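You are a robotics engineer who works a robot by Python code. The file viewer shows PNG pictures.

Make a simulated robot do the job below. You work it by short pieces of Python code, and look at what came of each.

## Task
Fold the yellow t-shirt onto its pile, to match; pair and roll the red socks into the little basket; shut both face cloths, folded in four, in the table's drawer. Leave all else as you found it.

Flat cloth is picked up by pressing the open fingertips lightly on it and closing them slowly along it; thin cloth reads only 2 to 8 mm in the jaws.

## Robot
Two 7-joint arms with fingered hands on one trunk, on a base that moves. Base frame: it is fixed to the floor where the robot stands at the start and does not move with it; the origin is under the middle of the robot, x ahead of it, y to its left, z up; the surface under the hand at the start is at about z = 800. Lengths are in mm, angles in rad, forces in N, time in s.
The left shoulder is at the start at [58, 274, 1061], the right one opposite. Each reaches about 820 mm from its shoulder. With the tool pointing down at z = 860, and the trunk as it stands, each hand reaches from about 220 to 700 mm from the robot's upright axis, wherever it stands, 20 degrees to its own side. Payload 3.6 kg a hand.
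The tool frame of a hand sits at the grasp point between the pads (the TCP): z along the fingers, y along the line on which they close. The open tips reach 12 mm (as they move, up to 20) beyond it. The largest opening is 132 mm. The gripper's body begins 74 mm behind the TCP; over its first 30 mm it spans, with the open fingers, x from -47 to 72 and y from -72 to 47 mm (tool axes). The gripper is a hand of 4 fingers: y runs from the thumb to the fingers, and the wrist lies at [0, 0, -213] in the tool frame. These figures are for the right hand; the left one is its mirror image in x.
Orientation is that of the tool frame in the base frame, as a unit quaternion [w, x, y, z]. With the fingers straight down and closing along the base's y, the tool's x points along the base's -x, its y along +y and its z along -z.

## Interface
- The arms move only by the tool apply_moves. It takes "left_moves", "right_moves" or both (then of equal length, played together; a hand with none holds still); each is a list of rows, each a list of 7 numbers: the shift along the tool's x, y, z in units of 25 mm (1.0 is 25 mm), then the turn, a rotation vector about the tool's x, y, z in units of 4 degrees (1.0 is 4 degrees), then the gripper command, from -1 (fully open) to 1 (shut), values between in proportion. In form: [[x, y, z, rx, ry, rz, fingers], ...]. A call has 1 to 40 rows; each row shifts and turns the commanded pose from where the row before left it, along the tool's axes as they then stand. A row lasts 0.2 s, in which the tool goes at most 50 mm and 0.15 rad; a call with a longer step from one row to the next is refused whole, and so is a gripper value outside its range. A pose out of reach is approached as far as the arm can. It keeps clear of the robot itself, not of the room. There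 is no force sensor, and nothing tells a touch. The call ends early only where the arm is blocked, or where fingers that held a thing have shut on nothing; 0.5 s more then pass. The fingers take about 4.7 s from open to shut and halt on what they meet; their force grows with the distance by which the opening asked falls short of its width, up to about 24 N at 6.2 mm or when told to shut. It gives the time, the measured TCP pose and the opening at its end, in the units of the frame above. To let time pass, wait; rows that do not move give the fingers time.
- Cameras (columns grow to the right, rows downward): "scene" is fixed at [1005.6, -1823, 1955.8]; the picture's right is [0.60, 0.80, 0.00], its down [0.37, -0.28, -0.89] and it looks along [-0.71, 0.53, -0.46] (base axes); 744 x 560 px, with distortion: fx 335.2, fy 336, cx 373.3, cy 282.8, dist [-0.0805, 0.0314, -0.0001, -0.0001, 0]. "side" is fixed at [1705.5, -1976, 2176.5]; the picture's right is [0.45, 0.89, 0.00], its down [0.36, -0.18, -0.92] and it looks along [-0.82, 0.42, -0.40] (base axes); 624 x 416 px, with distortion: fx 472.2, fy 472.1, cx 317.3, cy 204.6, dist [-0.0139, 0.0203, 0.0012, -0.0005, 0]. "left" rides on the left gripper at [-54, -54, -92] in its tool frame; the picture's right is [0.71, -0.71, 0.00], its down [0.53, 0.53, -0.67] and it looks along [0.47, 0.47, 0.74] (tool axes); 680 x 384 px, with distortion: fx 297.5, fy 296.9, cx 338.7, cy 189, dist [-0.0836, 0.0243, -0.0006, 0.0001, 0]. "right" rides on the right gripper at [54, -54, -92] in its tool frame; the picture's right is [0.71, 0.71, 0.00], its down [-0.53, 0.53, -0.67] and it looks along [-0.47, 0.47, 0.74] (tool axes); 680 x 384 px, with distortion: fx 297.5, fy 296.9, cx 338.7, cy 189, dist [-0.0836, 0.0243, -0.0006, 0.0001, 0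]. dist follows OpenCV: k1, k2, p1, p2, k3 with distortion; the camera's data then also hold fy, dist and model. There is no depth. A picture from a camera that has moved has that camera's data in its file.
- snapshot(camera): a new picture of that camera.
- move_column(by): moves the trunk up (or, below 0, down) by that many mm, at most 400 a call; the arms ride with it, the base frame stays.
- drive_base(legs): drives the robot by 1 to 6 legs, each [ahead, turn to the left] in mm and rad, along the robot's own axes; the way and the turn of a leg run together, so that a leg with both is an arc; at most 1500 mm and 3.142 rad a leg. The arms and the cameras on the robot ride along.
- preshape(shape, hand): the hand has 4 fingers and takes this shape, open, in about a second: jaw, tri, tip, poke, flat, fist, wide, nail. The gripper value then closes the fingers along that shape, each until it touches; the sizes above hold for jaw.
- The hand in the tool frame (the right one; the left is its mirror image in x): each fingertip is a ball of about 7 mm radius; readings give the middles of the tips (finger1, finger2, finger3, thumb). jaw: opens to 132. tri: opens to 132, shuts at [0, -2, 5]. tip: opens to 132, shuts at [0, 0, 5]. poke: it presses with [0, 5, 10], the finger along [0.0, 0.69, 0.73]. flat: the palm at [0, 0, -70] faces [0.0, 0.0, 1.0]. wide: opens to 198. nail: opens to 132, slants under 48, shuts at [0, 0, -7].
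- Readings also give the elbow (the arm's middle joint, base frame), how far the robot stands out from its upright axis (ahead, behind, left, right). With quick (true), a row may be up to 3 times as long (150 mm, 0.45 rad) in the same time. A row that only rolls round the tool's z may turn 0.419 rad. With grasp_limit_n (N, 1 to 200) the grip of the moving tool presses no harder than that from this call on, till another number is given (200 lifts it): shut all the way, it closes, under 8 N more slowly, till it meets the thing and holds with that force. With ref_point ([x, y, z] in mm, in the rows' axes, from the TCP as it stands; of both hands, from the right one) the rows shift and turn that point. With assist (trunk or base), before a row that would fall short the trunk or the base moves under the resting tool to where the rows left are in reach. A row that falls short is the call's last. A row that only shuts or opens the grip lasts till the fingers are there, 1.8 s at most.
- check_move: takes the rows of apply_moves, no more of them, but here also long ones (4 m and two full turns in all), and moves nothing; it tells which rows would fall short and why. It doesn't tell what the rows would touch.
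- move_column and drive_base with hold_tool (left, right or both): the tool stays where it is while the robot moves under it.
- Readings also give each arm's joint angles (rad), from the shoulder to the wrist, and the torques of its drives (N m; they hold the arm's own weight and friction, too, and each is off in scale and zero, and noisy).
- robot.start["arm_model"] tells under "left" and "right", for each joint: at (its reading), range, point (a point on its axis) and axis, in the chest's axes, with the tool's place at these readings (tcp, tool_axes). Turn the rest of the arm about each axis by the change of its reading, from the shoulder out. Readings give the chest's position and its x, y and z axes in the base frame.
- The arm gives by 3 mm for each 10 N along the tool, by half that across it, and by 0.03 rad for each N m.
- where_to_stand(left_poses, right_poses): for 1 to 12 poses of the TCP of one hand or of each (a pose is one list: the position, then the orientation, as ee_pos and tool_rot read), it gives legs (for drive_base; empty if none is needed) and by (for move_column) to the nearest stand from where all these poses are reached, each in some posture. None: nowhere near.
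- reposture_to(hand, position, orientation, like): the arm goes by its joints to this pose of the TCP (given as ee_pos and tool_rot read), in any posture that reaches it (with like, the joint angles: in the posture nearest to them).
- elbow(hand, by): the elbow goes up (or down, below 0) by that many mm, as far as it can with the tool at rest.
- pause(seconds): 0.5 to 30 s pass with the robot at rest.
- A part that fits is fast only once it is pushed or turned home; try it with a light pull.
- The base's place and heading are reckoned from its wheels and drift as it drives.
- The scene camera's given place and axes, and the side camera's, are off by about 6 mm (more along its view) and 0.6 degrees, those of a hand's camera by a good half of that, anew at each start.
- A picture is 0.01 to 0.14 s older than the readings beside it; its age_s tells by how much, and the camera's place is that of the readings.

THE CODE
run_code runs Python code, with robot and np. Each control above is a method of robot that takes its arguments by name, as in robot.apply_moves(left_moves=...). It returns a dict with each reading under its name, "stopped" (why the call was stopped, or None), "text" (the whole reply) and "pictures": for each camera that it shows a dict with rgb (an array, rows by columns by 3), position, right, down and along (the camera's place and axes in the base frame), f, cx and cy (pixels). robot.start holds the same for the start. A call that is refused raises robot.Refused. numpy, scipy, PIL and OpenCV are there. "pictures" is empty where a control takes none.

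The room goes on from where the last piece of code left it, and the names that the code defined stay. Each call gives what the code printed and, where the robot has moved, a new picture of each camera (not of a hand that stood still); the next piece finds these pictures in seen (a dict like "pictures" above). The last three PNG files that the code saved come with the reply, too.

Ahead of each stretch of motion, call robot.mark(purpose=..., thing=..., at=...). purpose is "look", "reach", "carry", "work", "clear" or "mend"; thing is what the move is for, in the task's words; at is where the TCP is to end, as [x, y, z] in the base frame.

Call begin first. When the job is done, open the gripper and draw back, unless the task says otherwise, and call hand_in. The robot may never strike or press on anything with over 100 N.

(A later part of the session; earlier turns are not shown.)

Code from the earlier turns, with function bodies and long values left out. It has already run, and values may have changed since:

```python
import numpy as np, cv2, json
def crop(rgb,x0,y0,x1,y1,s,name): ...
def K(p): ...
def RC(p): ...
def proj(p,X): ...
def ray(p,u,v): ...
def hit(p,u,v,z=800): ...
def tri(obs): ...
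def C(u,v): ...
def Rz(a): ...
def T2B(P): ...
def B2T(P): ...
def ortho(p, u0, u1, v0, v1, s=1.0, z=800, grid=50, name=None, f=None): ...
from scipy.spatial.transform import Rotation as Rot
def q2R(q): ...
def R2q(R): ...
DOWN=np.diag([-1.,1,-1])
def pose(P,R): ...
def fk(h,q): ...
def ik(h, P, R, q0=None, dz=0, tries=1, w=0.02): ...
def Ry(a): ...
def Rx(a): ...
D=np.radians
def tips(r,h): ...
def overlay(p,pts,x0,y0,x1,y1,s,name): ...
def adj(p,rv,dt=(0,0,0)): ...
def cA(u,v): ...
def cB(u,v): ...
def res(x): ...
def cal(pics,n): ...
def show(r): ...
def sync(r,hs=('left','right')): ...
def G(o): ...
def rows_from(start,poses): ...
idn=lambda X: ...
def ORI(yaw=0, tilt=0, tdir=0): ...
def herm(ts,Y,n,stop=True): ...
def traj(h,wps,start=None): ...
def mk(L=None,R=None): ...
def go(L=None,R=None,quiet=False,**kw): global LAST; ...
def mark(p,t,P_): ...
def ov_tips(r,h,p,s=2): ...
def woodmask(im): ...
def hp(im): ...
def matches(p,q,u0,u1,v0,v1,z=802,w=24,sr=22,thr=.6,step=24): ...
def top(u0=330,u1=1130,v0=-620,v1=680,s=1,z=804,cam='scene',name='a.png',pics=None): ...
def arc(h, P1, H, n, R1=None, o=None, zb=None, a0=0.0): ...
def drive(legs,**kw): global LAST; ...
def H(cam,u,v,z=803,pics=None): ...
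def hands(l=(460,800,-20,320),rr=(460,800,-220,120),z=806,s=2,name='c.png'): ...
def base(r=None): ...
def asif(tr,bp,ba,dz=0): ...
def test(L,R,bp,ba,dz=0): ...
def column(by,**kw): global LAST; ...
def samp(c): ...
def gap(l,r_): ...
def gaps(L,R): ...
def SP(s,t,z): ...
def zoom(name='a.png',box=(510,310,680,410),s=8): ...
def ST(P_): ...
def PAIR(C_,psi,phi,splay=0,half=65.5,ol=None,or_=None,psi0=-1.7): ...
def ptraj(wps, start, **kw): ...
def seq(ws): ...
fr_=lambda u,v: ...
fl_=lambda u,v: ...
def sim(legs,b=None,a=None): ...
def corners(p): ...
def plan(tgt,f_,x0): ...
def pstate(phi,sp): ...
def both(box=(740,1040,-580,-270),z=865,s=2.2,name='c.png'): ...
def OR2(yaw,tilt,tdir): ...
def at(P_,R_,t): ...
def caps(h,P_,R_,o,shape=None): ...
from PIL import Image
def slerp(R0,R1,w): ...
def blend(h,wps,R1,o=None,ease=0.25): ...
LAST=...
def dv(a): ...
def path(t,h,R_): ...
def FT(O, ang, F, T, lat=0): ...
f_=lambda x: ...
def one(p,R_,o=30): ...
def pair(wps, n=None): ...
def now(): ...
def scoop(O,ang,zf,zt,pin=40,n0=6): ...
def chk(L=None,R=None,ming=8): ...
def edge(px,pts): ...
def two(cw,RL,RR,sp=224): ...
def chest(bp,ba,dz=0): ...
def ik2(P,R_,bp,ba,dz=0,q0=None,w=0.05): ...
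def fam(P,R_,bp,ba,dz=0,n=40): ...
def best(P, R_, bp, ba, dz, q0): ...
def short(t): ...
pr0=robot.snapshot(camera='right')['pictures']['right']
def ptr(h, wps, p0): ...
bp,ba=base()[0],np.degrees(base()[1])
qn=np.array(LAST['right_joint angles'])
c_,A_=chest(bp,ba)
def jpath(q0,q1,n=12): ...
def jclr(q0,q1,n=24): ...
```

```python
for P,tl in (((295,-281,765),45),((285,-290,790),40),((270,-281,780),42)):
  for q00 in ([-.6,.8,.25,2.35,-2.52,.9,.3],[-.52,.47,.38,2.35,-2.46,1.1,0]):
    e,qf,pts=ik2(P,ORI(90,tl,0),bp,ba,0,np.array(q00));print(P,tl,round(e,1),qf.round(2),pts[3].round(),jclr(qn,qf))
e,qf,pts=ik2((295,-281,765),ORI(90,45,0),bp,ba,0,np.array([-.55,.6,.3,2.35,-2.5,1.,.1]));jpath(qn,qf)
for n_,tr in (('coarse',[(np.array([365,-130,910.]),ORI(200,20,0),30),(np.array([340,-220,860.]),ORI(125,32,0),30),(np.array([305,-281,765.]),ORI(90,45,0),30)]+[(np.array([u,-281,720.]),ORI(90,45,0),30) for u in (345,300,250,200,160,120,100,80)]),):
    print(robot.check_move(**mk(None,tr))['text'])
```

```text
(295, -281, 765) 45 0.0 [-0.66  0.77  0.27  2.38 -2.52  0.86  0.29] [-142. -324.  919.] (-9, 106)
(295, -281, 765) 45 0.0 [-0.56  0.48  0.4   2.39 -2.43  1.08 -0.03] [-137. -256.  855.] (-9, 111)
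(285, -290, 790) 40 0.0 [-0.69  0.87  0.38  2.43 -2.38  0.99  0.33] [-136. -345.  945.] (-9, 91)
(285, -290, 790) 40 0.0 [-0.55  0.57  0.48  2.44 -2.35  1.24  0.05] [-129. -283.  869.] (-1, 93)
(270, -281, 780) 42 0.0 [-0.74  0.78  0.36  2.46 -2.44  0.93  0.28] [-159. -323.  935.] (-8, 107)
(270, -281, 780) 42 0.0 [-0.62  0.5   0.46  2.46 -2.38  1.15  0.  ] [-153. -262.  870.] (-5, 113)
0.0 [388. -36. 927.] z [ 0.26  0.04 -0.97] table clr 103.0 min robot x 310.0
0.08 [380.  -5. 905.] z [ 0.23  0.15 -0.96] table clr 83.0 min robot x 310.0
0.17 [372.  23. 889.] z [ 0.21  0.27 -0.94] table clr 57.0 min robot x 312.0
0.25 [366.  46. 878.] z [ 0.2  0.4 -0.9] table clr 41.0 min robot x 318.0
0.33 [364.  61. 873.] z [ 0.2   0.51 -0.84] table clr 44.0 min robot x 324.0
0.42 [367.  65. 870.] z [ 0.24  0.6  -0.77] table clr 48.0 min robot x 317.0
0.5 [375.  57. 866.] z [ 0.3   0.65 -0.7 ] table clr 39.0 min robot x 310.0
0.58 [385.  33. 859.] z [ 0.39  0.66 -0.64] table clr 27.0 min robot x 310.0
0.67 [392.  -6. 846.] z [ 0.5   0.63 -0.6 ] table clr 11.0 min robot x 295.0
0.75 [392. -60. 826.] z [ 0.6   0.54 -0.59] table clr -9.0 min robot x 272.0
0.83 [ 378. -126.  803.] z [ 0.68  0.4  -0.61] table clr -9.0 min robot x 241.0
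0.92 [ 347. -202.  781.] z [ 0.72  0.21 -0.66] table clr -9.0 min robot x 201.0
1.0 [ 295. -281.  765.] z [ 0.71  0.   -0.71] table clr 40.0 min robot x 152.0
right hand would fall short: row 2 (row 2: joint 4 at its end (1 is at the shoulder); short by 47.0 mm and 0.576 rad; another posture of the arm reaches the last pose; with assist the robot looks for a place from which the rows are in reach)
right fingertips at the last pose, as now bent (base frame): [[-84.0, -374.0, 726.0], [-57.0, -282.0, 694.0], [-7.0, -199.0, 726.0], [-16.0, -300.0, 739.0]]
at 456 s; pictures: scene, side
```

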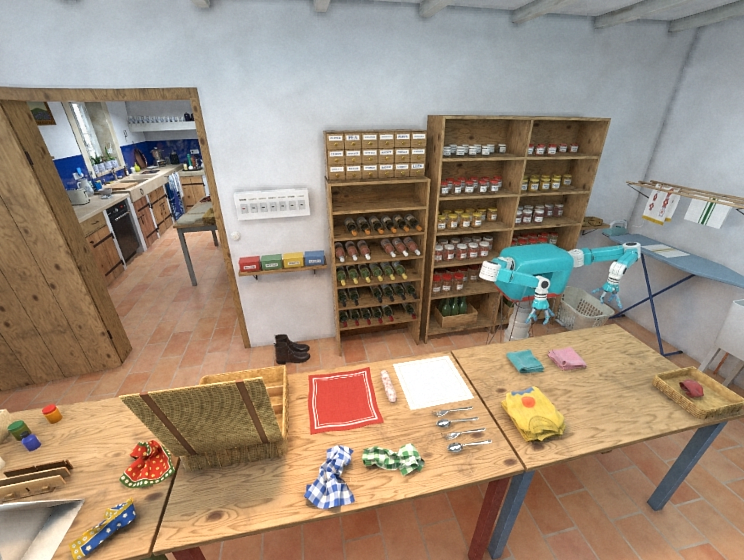

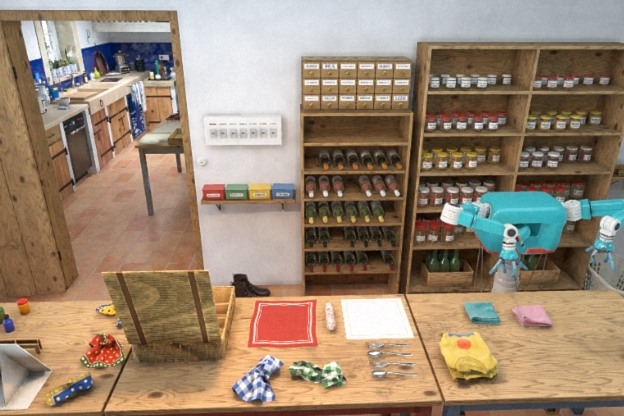

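```python
def RH(yw,tl,ph): return Rx(D(ph))@ORI(yw,tl,0)
print(RH(90,45,30)[:,2].round(2))
for ph in (-20,20,35,50):
  for yw in (90,270):
    Rr=RH(yw,45,ph);z=Rr[:,2];tl=np.degrees(np.arccos(-z[2]));td=np.degrees(np.arctan2(z[1],z[0]))
    M=Rot.from_rotvec(Rz(D(td))@np.array([0,-1.,0])*D(tl)).as_matrix().T@Rr@DOWN.T;y_=np.degrees(np.arctan2(M[1,0],M[0,0]));y_+=360*round((yw-y_)/360)
    R=ptr('right',[(9,(375,-165,895),(278+(y_-278)/3,18,td),45),(18,(320,-265,835),(278+(y_-278)*2/3,tl*.65,td),40),(27,(300,-281,755),(y_,tl,td),36)],(278.5,15,8.5))
    R2=[(np.array([u,-281,720.]),Rr,30) for u in (345,310,270,230,190,160,130,100,80)]
    print(ph,yw,round(y_),round(tl),round(td),short(test(None,R+R2,bp,ba)))
```

```text
[ 0.71  0.35 -0.61]
-20 90 98 48 -19 row 16, 17, 18, 19, 20, 21, 22, 23, 24, 25, 26, 27, 28, 29, 30, 31, 32, 33, 34, 35, 36 (row 16: joint 3, 4 at its end; s
-20 270 278 48 -19 row 16, 17, 18, 19, 20, 21, 22, 23, 24, 25, 26, 27, 28, 29, 30, 31, 32, 33, 34, 35, 36 (row 16: joint 3, 4 at its end; s
20 90 82 48 19 row 23, 24, 25, 26, 27, 28, 29, 30, 31, 32, 33, 34, 35, 36 (row 23: joint 3, 5 at its end; short by 13.0 mm and 0.14 rad
20 270 262 48 19 row 23, 24, 25, 26, 27, 28, 29, 30, 31, 32, 33, 34, 35, 36 (row 23: joint 3, 5 at its end; short by 13.0 mm and 0.035 ra
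35 90 75 55 30 OK
35 270 255 55 30 row 22, 23, 24 (row 22: joint 3, 7 at its end; short by 11.0 mm and 0.035 rad; another posture of the arm reaches the la
50 90 68 63 37 OK
50 270 248 63 37 row 19, 20, 21, 22, 23, 24, 25, 26, 27, 28, 29, 30, 31, 32, 33, 34, 35, 36 (row 19: joint 3, 7 at its end; short by 7.0
at 456 s; pictures: scene, side
```

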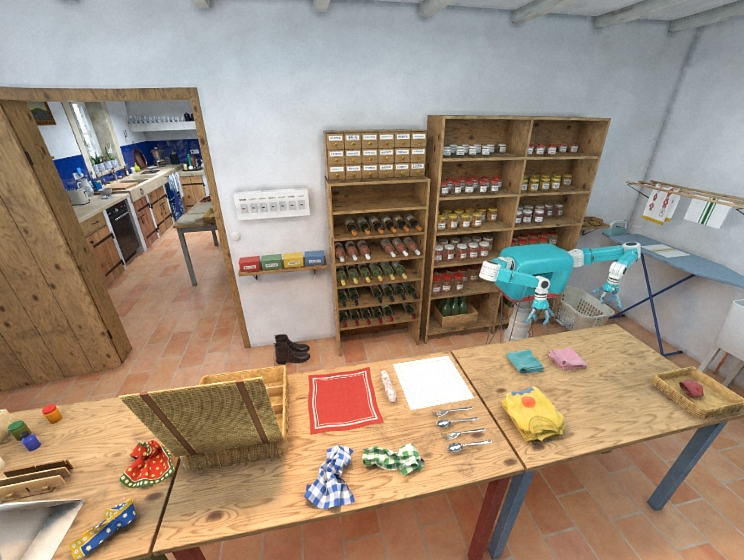

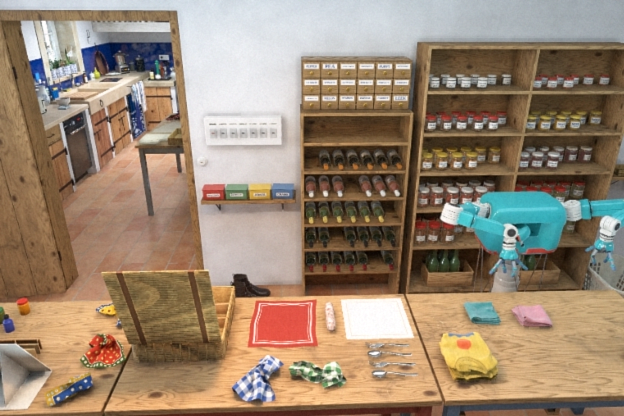

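```python
def par(Rr,near):
    z=Rr[:,2];tl=np.degrees(np.arccos(-z[2]));td=np.degrees(np.arctan2(z[1],z[0]))
    M=Rot.from_rotvec(Rz(D(td))@np.array([0,-1.,0])*D(tl)).as_matrix().T@Rr@DOWN.T;y_=np.degrees(np.arctan2(M[1,0],M[0,0]));return y_+360*round((near-y_)/360),tl,td
def clr(tr,h='right',ue=365):
    o=[]
    for P,Rw,oo in tr:
        cs=caps(h,P,Rw,oo,'tip');pp=np.array([[*(a+(b-a)*s),rr] for a,b,rr in cs for s in (0,.5,1)])
        o.append((np.hypot(np.maximum(0,ue-pp[:,0]),np.maximum(0,np.maximum(pp[:,2]-802,768-pp[:,2])))-pp[:,3]).min())
    return np.round(o).astype(int)
for tl0,ph in ((50,35),(50,42),(47,38)):
    Rh=RH(90,tl0,ph);y_,tl,td=par(Rh,90)
    R=ptr('right',[(9,(368,-165,895),(278+(y_-278)/3,18,td),45),(19,(308,-270,835),(278+(y_-278)*2/3,tl*.65,td),38),(29,(295,-300,752),(y_,tl,td),30)],(278.5,15,8.5))
    R2=[(np.array([u,-281,720.]),Rh,30) for u in (342,310,270,230,190,160,130,100,80)]
    t=short(test(None,R+R2,bp,ba));print(tl0,ph,t,clr(R+R2[:1]))
    if t=='OK':break
if t=='OK' and clr(R).min()>12 and chk(None,R):
    mark('reach',"table's drawer",R[-1][0]);r=go(None,R)
```

```text
50 35 OK [100  99  97  94  91  88  85  82  79  74  68  62  56  53  51  52  54  55
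  52  42  27  18  23  33  39  40  41  42  43  10]
gaps 346.0
right_moves 29 max step 19.7 max rot 0.151
every row is in reach
TOO FAST/LONG
at 456 s; pictures: scene, side
```

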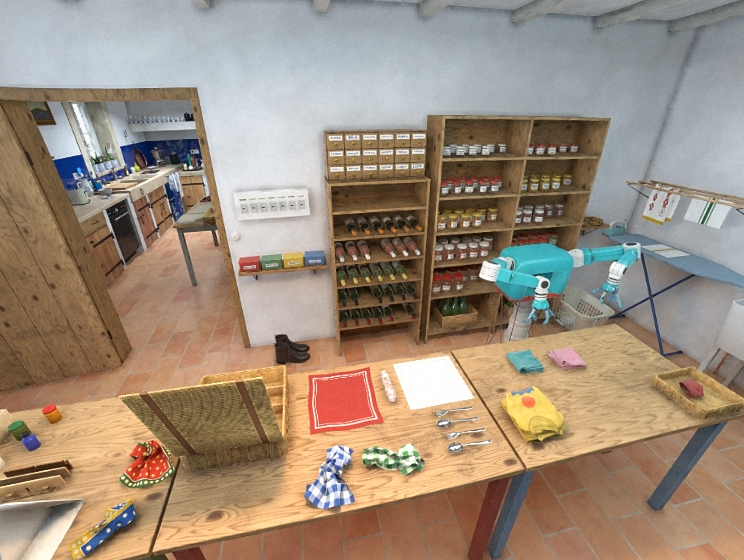

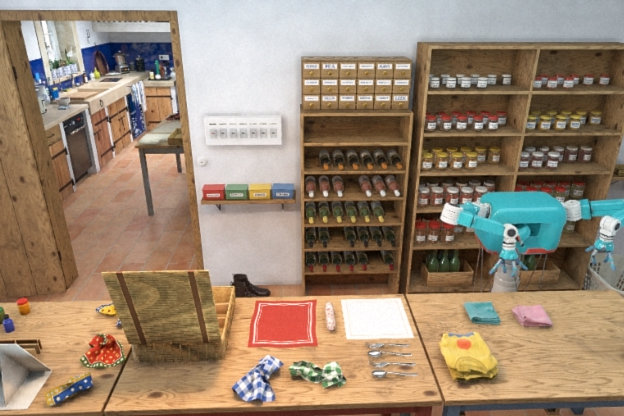

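```python
R=ptr('right',[(10,(366,-165,895),(278+(y_-278)/3,18,td),45),(20,(302,-272,835),(278+(y_-278)*2/3,tl*.65,td),38),(31,(295,-300,752),(y_,tl,td),30)],(278.5,15,8.5))
t=short(test(None,R+R2,bp,ba));print(t,clr(R).min())
if t=='OK' and clr(R).min()>12 and chk(None,R):
    mark('reach',"table's drawer",R[-1][0]);r=go(None,R)
    pr1=robot.snapshot(camera='right')['pictures']['right'];crop(pr1['rgb'],0,0,680,384,2,'a.png')
```

```text
OK 22
gaps 345.0
right_moves 31 max step 17.8 max rot 0.136
every row is in reach
right at [ 294.7 -300.   751.9] err [-0.3  0.  -0.1] [-0.002 -0.003  0.002] open 29.4 tips [[94.1, -0.3, -7.5], [0.3, 21.8, 5.3], [-95.3, 0.3, -9.7], [0.4, -20.6, 5.1]] q [ 0.86  1.82 -2.12  2.04 -1.75 -0.74  0.56]
at 463 s; pictures: scene, right, side, a.png
```

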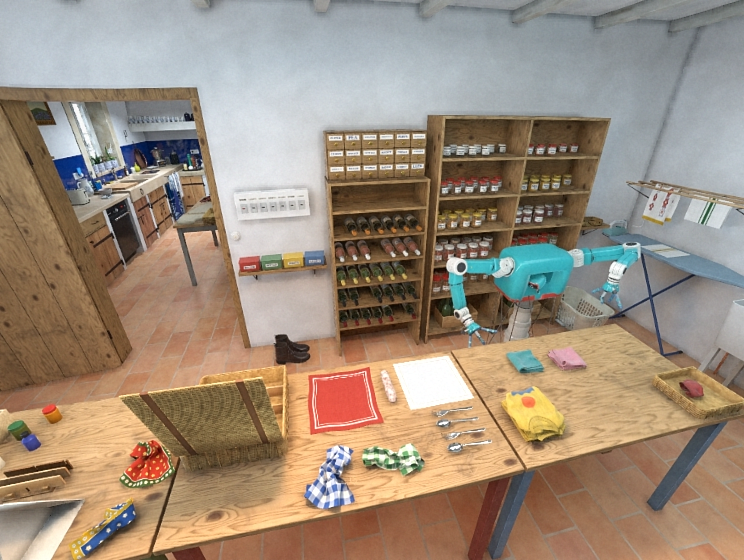

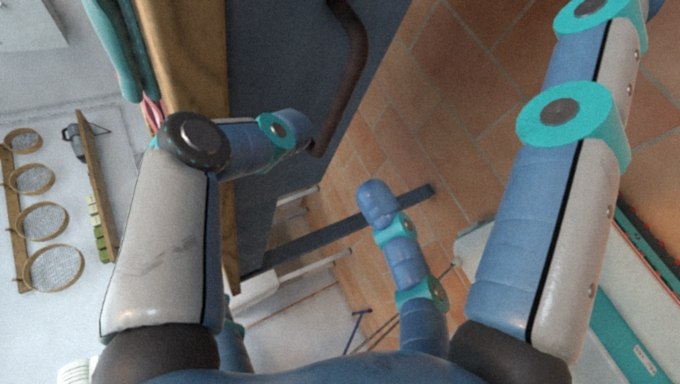

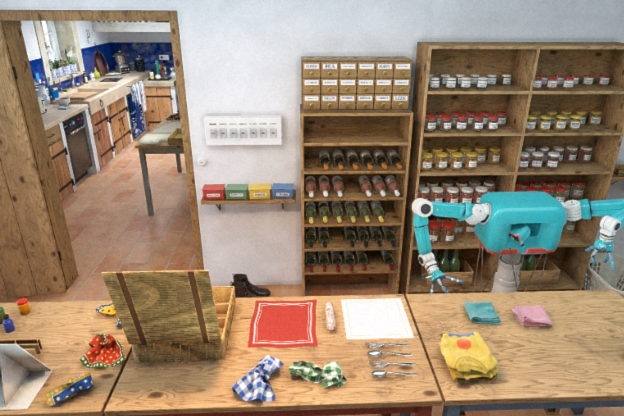

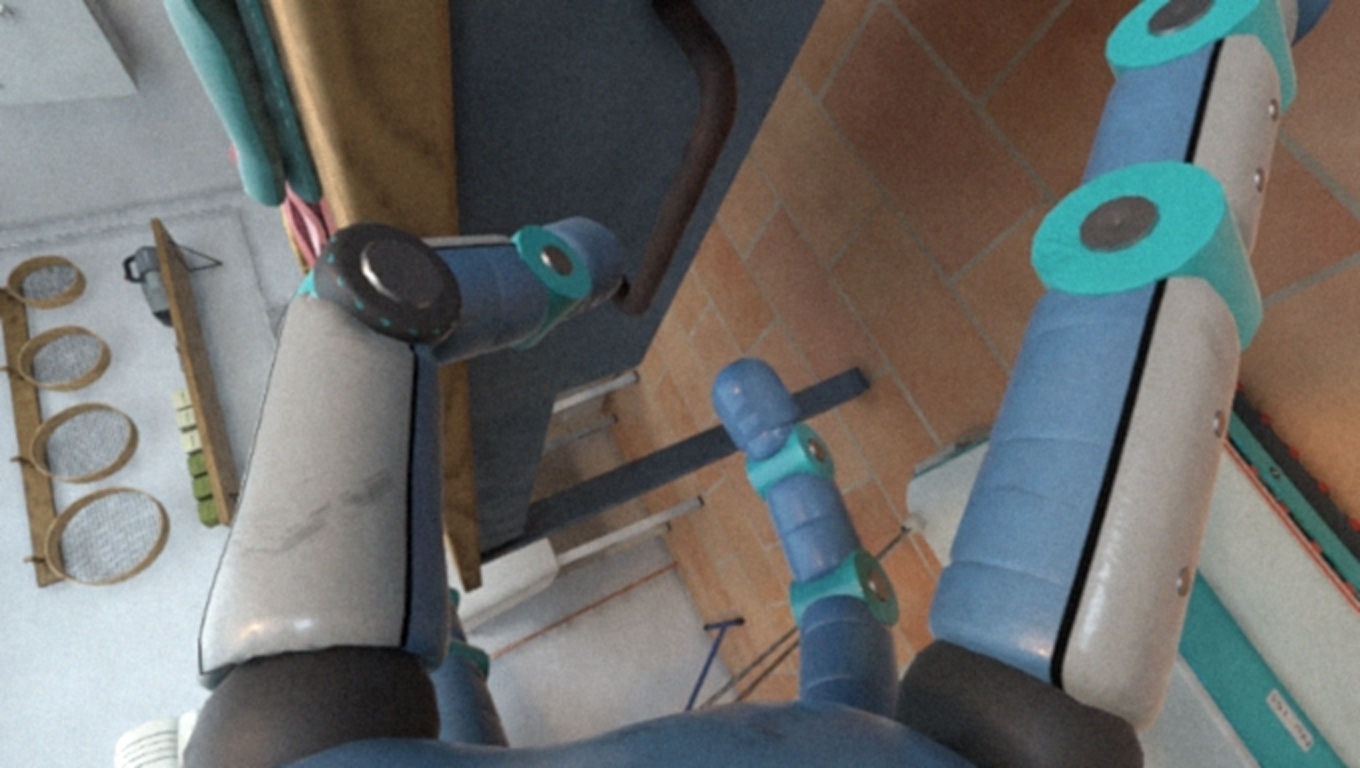

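```python
def t2(a,b):
    o=[];A_=np.zeros((3,3));B_=np.zeros(3)
    for p,uv in (a,b):
        d=ray(p,*uv);d=np.array(d)/np.linalg.norm(d);M=np.eye(3)-np.outer(d,d);A_+=M;B_+=M@np.array(p['position']);o.append((M,np.array(p['position'])))
    X=np.linalg.solve(A_,B_);return B2T(X).round(1),round(float(np.linalg.norm(o[0][0]@(X-o[0][1]))),1)
print('left corner',t2((pr0,(145,88)),(pr1,(318,151))))
print('right corner',t2((pr0,(98.3,141.3)),(pr1,(358,37.5))))
print('bar mid line',t2((pr0,(120,112)),(pr1,(335,108))))
def atu(p,uv,u):
    o=B2T(p['position']);d=B2T(ray(p,*uv));return (o+d*(u-o[0])/d[0]).round(1)
print(B2T(pr1['position']).round(1))
for u in (365,372,380):print(u,'top edge',atu(pr1,(147,30),u),'under edge',atu(pr1,(227,40),u),'front bottom',atu(pr1,(410,0),u),atu(pr1,(320,182),u),'post',atu(pr1,(333,0),u))
im=cv2.resize(pr1['rgb'][0:260,200:460],None,fx=4,fy=4,interpolation=cv2.INTER_CUBIC);Image.fromarray((255*(im/255.)**.6).astype(np.uint8)).save('a.png')
```

```text
left corner (array([ 355.7, -209.6,  711.4]), 1.9)
right corner (array([ 357.1, -311.4,  711.6]), 0.0)
bar mid line (array([ 355.5, -258. ,  709. ]), 0.4)
[ 259.7 -402.1  803.1]
365 top edge [ 365.  -320.2  801.1] under edge [ 365.  -311.5  772.9] front bottom [ 365.  -324.5  679.8] [ 365.  -109.7  679. ] post [ 365.  -326.3  726.2]
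372 top edge [ 372.  -314.8  800.9] under edge [ 372.  -305.5  770.9] front bottom [ 372.  -319.4  671.6] [372.  -90.2 670.8] post [ 372.  -321.2  721.1]
380 top edge [ 380.  -308.5  800.8] under edge [ 380.  -298.6  768.6] front bottom [ 380.  -313.5  662.3] [380.  -68.  661.4] post [ 380.  -315.5  715.2]
at 463 s; pictures: a.png
```

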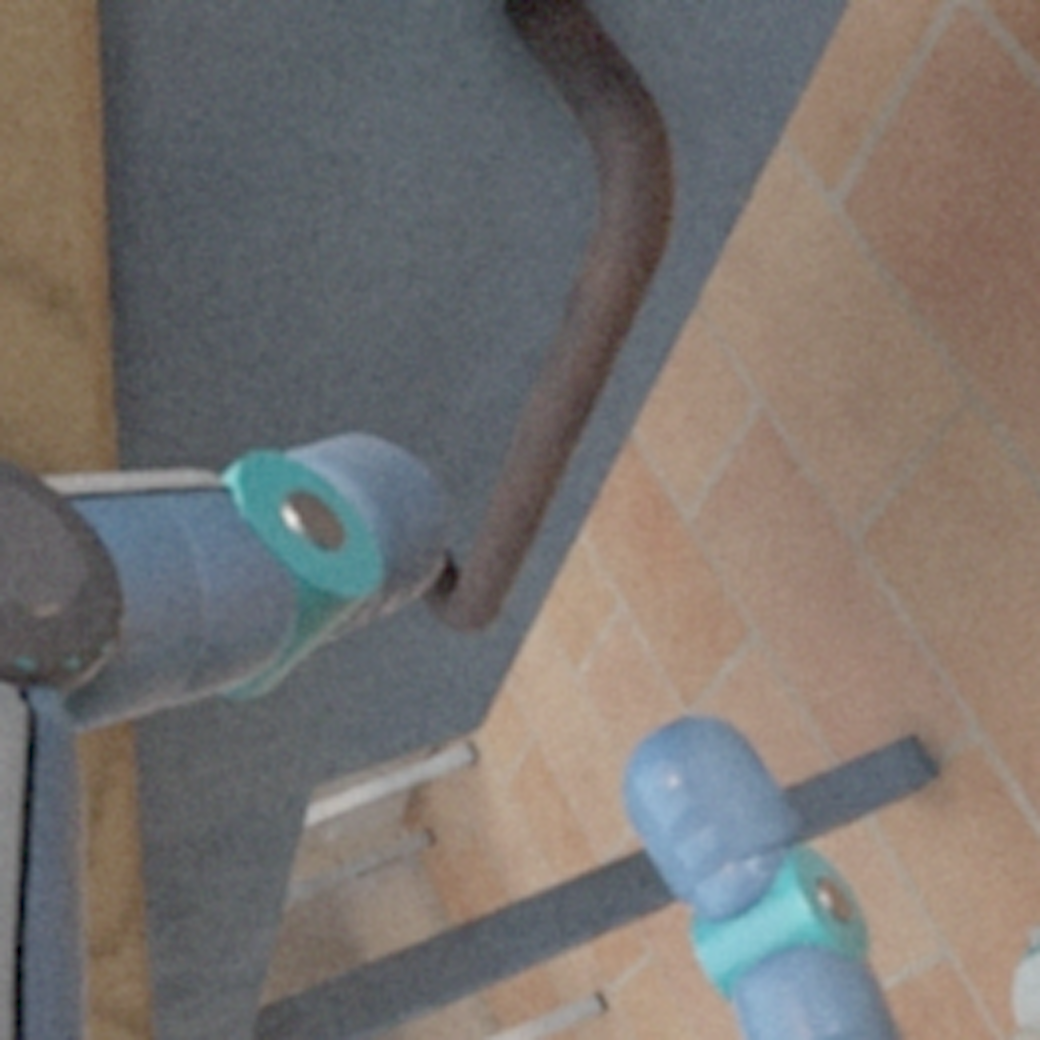

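```python
HP=np.array([355,-262,712.])
for tl0 in (50,54,58):
    Rh=RH(90,tl0,35);print(tl0,clr([(HP,Rh,30),(HP-20*Rh[:,2],Rh,30)],ue=368))
Rh=RH(90,56,35)
R=traj('right',[(5,HP-28*Rh[:,2],Rh,30),(10,HP,Rh,30),(11,HP,Rh,30),(15,HP,Rh,0),(17,HP,Rh,0)])
R2=[(np.array([u,-262,712.]),Rh,0) for u in (330,300,270,240,210,180,150,120,90,60)]
t=short(test(None,R+R2,bp,ba));print(t,clr(R,ue=368))
if t=='OK' and clr(R,ue=368).min()>=5 and chk(None,R):
    mark('reach',"table's drawer",HP);r=go(None,R[:11])
    pr2=robot.snapshot(camera='right')['pictures']['right'];im=ov_tips(r,'right',pr2);Image.fromarray((255*(im/255.)**.7).astype(np.uint8)).save('a.png')
```

```text
50 [ 2 14]
54 [ 6 18]
58 [10 22]
OK [44 38 32 27 23 20 16 13  9  8  8  9 10 11 11 11 11]
gaps 619.0
right_moves 17 max step 14.3 max rot 0.031
every row is in reach
right at [ 355.7 -262.6  711.9] err [ 0.7 -0.6 -0.1] [-0.002 -0.002  0.002] open 29.1 tips [[94.1, -0.3, -7.5], [0.3, 21.8, 5.3], [-95.3, 0.3, -9.7], [0.4, -20.6, 5.1]] q [ 0.83  1.56 -2.04  1.96 -1.41 -0.84  0.31]
at 466 s; pictures: scene, right, side, a.png
```

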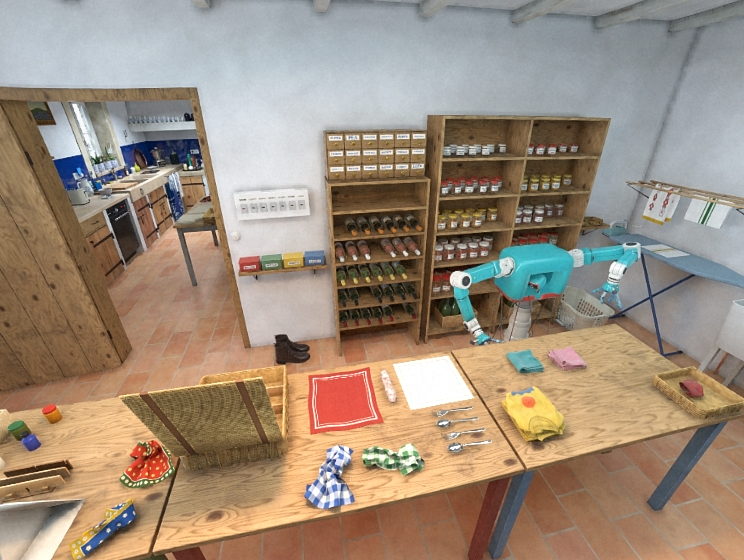

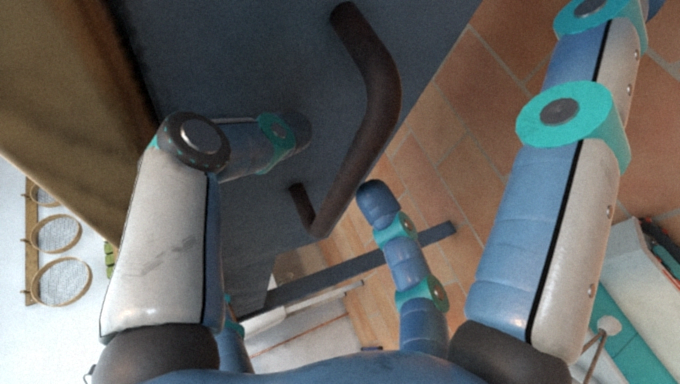

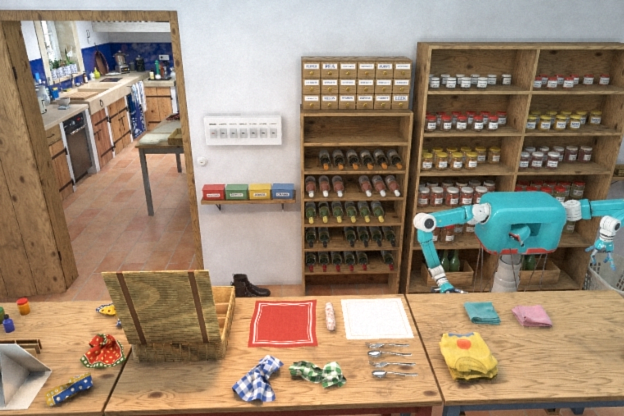

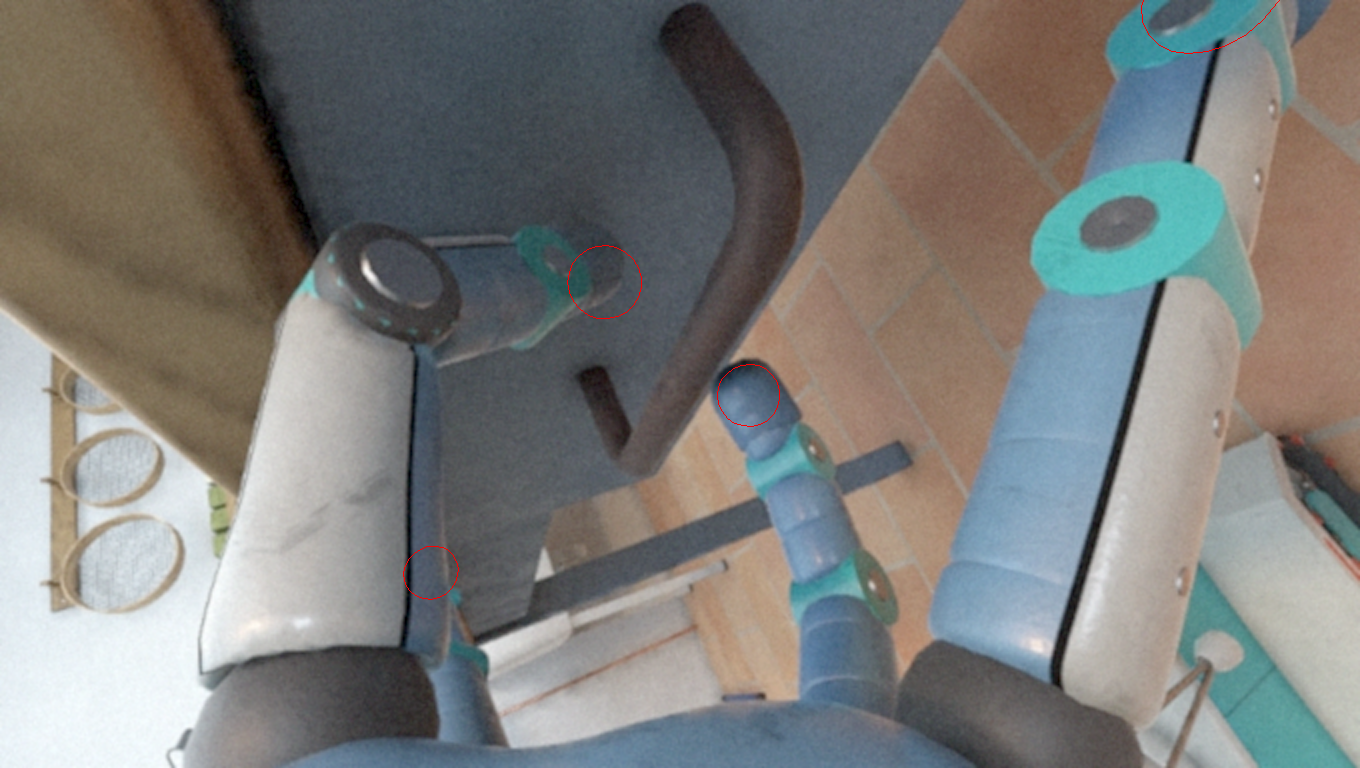

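```python
print('left corner',t2((pr2,(319,230)),(pr1,(318,151))),t2((pr2,(319,230)),(pr0,(145,88))))
print('right corner',t2((pr2,(384,95)),(pr1,(358,37.5))),t2((pr2,(384,95)),(pr0,(98.3,141.3))))
# bar as the line along v where the sight planes meet
def plane(p,a,b):
    n=np.cross(B2T(ray(p,*a)),B2T(ray(p,*b)));n/=np.linalg.norm(n);return n,n@B2T(p['position'])
PL=[plane(pr0,(103,135),(136,94)),plane(pr1,(350,75),(321,142)),plane(pr2,(372,142),(327,218))]
for idx in ((0,1),(0,2),(1,2)):
    A_=np.array([PL[i][0][[0,2]] for i in idx]);B_=np.array([PL[i][1]+262*PL[i][0][1] for i in idx]);X=np.linalg.solve(A_,B_);X=np.array([X[0],-262,X[1]]);print(idx,X.round(1),'tool',(Rh.T@(X-B2T(r['right_ee_pos']))).round(1))
print(np.cross(PL[0][0],PL[2][0])/np.linalg.norm(np.cross(PL[0][0],PL[2][0])))
for uv in ((343,14),(296.5,187)):
    print([atu(pr2,uv,u).tolist() for u in (385,390,395)])
```

```text
left corner (array([ 352.3, -212.2,  712. ]), 0.3) (array([ 355.2, -209.6,  711.5]), 2.3)
right corner (array([ 340.9, -326.5,  726.9]), 0.1) (array([ 356. , -309.9,  712.2]), 1.1)
(0, 1) [ 356.4 -262.   708. ] tool [1.7 2.5 2.5]
(0, 2) [ 357.  -262.   704.4] tool [3.8 4.7 4.7]
(1, 2) [ 342.7 -262.   721.9] tool [ -6.2   0.7 -15.2]
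[ 0.02924532 -0.99814035 -0.0534842 ]
[[385.0, -313.3, 711.8], [390.0, -310.0, 708.5], [395.0, -306.7, 705.3]]
[[385.0, -202.6, 711.5], [390.0, -191.9, 708.3], [395.0, -181.2, 705.0]]
at 466 s; pictures: none, as the robot has not moved
```

```python
HP=np.array([355.5,-260,708.5])
R=traj('right',[(2,HP,Rh,20),(6,HP,Rh,0),(7,HP,Rh,0)])
if chk(None,R):
    r=go(None,R,grasp_limit_n=200)
    if r['right_opening']>5 and not r['stopped']:
        R=traj('right',[(12,HP-[160,0,0],Rh,0)])
        if chk(None,R):
            mark('work',"table's drawer",R[-1][0]);r=go(None,R);print(r['right_joint torques'])
    zoom('a.png',(430,270,620,400),7)
```

```text
gaps 618.0
right_moves 7 max step 2.0 max rot 0.0
every row is in reach
right at [ 355.7 -260.   707.9] err [ 0.2  0.  -0.6] [-0.006 -0.     0.008] open 21.0 tips [[79.5, 0.4, 2.4], [-0.5, 10.4, 1.8], [-85.2, 0.2, 0.4], [0.3, -8.5, 1.0]] q [ 0.83  1.54 -2.04  1.96 -1.4  -0.84  0.3 ]
gaps 618.0
right_moves 12 max step 19.8 max rot 0.0
every row is in reach
right at [ 200.3 -259.2  709.4] err [4.8 0.8 0.9] [ 0.001 -0.009  0.002] open 18.8 tips [[76.3, -0.4, 3.7], [0.7, 8.6, 2.2], [-85.2, 0.2, 0.4], [0.4, -10.8, 2.1]] q [ 0.52  1.6  -2.17  2.07 -1.62 -1.2   0.19]
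[-1.1, 10.99, -2.9, 0.67, -0.03, -0.24, 0.11]
at 471 s; pictures: scene, right, side, a.png
```

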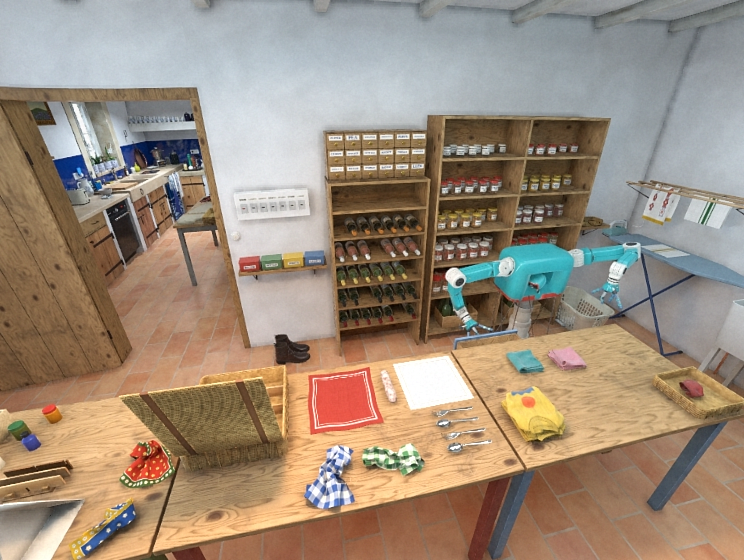

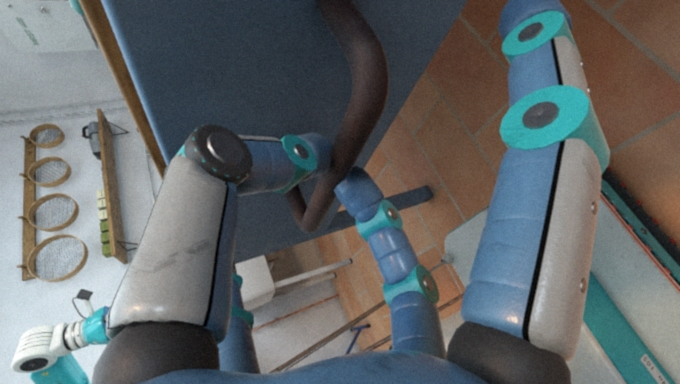

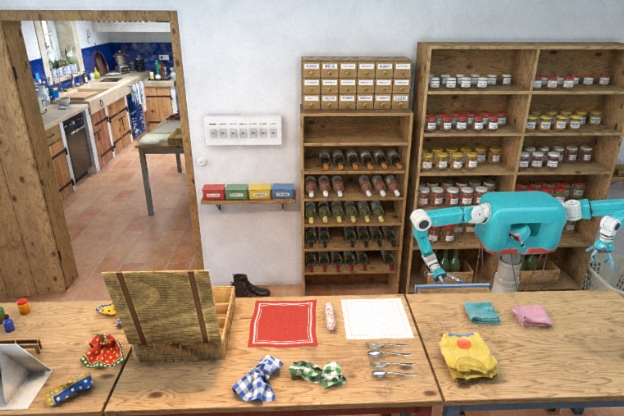

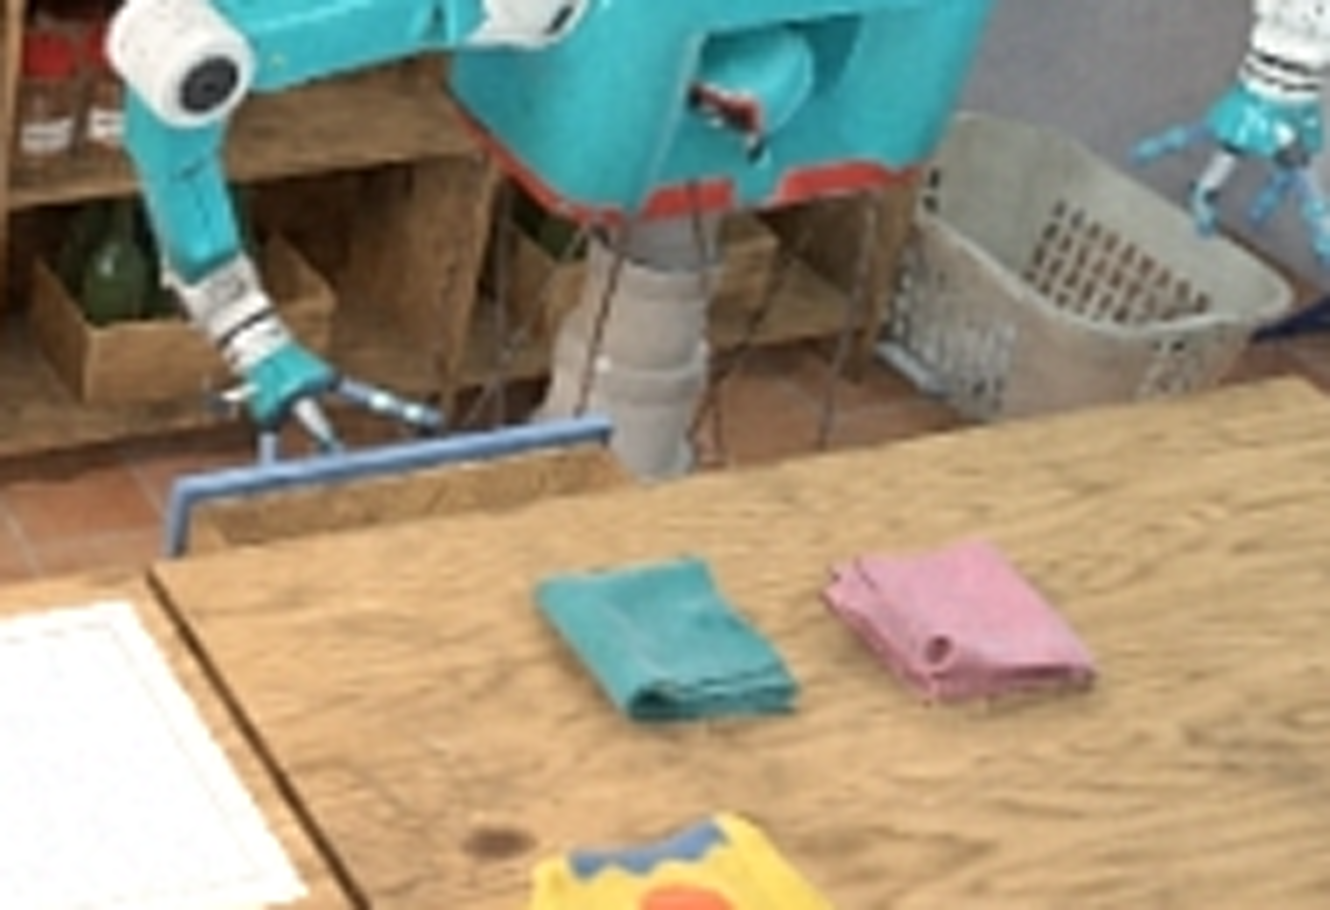

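```python
for du,n in ((178,3),(222,5),(268,6)):
    R=traj('right',[(n,HP-[du,0,0],Rh,0)])
    if not chk(None,R):break
    mark('work',"table's drawer",HP-[268,0,0]);r=go(None,R);e=B2T(r['right_ee_pos'])[0]-(HP[0]-du);print(r['right_joint torques'])
    if e>8 or r['stopped'] or r['right_opening']<10:break
zoom('a.png',(430,270,620,400),7)
```

```text
gaps 637.0
right_moves 3 max step 8.7 max rot 0.0
every row is in reach
right at [ 183.2 -259.4  709.5] err [5.7 0.6 1. ] [-0.006 -0.009  0.002] open 18.8 tips [[76.3, -0.4, 3.7], [0.7, 8.6, 2.2], [-85.2, 0.2, 0.4], [0.4, -10.8, 2.1]] q [ 0.48  1.59 -2.18  2.08 -1.64 -1.23  0.17]
[-1.47, 11.35, -3.29, 0.22, 0.15, -0.27, 0.06]
gaps 642.0
right_moves 5 max step 13.0 max rot 0.0
every row is in reach
right at [ 138.7 -259.   709.9] err [5.2 1.  1.4] [-0.002 -0.01  -0.   ] open 18.2 tips [[76.3, -0.4, 3.7], [0.7, 8.6, 2.2], [-85.2, 0.2, 0.4], [0.4, -10.8, 2.1]] q [ 0.32  1.58 -2.14  2.06 -1.71 -1.32  0.14]
[-2.59, 11.74, -3.82, 0.25, 0.17, -0.21, 0.09]
gaps 655.0
right_moves 6 max step 11.1 max rot 0.0
every row is in reach
right at [  93.7 -258.9  710.1] err [6.2 1.1 1.6] [-0.001 -0.012 -0.002] open 18.2 tips [[76.3, -0.4, 3.7], [0.7, 8.6, 2.2], [-85.2, 0.2, 0.4], [0.4, -10.8, 2.1]] q [ 0.21  1.53 -2.16  2.01 -1.77 -1.43  0.11]
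[-4.39, 11.46, -4.99, 0.37, 0.21, 0.66, 0.01]
at 475 s; pictures: scene, right, side, a.png
```

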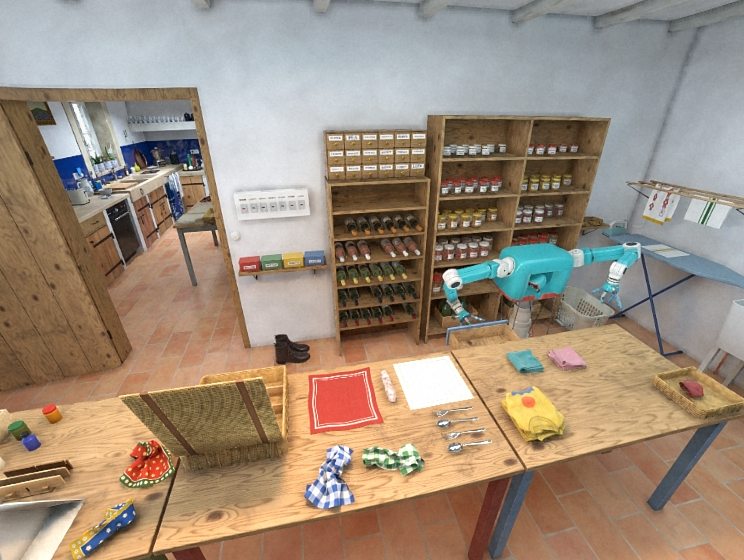

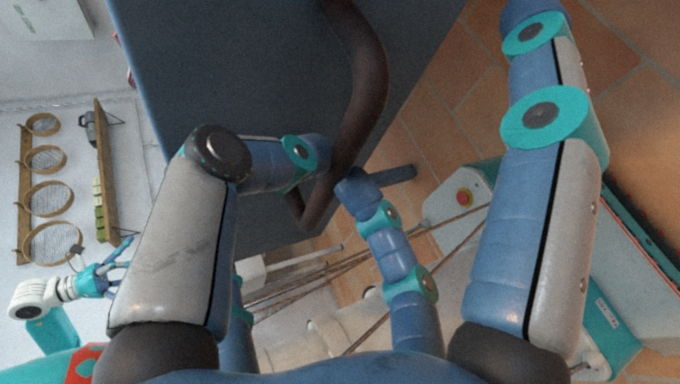

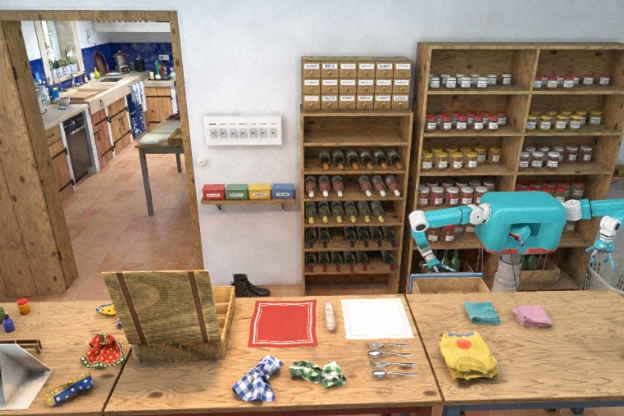

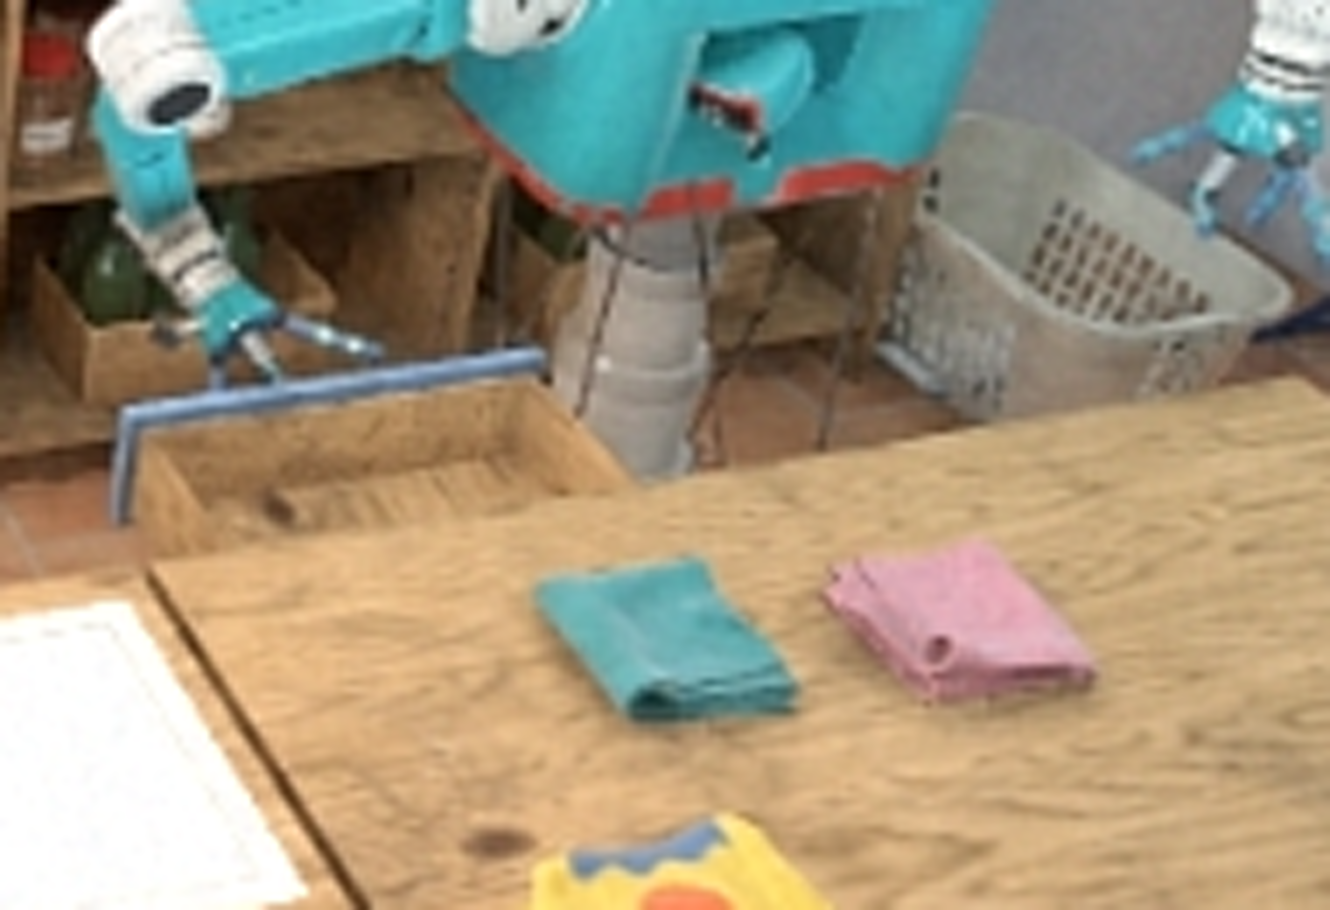

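```python
for du,n in ((286,3),(308,4)):
    R=traj('right',[(n,HP-[du,0,0],Rh,0)])
    if not chk(None,R):break
    mark('work',"table's drawer",HP-[308,0,0]);r=go(None,R);e=B2T(r['right_ee_pos'])[0]-(HP[0]-du);print(r['right_joint torques'])
    if e>9 or r['stopped'] or r['right_opening']<10:break
zoom('a.png',(430,290,550,370),11)
```

```text
gaps 665.0
right_moves 3 max step 8.7 max rot 0.0
every row is in reach
right at [  75.4 -259.1  710.1] err [5.9 0.9 1.6] [-0.    -0.012 -0.004] open 18.2 tips [[76.3, -0.4, 3.7], [0.7, 8.6, 2.2], [-85.2, 0.2, 0.4], [0.4, -10.8, 2.1]] q [ 0.12  1.53 -2.11  1.99 -1.8  -1.46  0.11]
[-4.12, 11.59, -4.66, -0.8, 0.84, 0.54, 0.09]
gaps 669.0
right_moves 4 max step 7.6 max rot 0.0
every row is in reach
right at [  47.6 -260.1  708.4] err [ 0.1 -0.1 -0.1] [0.001 0.001 0.002] open 0.0 tips [[94.5, 0.5, -8.8], [0.6, 7.0, 4.5], [-95.9, 0.4, -9.2], [0.1, -6.1, 5.8]] q [ 0.06  1.5  -2.13  1.95 -1.83 -1.5   0.1 ]
STOPPED stopped in row 4 (right hand): the held thing left the tool; the commanded pose is now the measured one
time: 477.1
left_ee_pos: [493.7, 291.0, 949.8]
left_tool_rot: [0.0, 0.132, 0.991, 0.002]
left_opening: 49.8
left_shape: tip
left_fingertips: [[-94.1, -0.7, -6.5], [-0.7, 32.6, 5.3], [95.7, -1.1, -9.4], [0.1, -31.1, 5.0]]
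left_joint angles: [1.637, 1.48, -1.382, 2.286, -1.309, 1.45, -0.298]
left_joint torques: [9.21, 1.75, 4.48, -1.01, -0.06, -0.11, -0.01]
left_elbow: [455.1, 576.0, 1191.9]
right_ee_pos: [-61.4, -257.2, 708.4]
right_tool_rot: [0.467, -0.342, 0.782, -0.229]
right_opening: 0.0
right_shape: tip
right_fingertips: [[94.5, 0.5, -8.8], [0.6, 7.0, 4.5], [-95.9, 0.4, -9.2], [0.1, -6.1, 5.8]]
right_joint angles: [0.063, 1.501, -2.128, 1.951, -1.831, -1.504, 0.103]
right_joint torques: [-1.72, 10.54, -2.67, 1.08, -0.39, -0.39, -0.1]
right_elbow: [-151.0, -392.9, 1038.2]
right joints allow a turn about the tool's z of: [2.793, -3.142]
trunk travel left (down, up): [-362.0, 314.0]
robot x, y, heading: [57.3, 161.9, -0.403]
stands out: [450.0, 260.0, 600.0, 660.0]
chest position: [70.1, 156.3, 1084.4]
chest axes: [[0.9189, -0.3905, -0.0565], [0.3911, 0.9204, -0.0001], [0.0521, -0.022, 0.9984]]
stopped in row 4 (right hand): the held thing left the tool; the commanded pose is now the measured one
[-1.72, 10.54, -2.67, 1.08, -0.39, -0.39, -0.1]
at 477 s; pictures: scene, right, side, a.png
```

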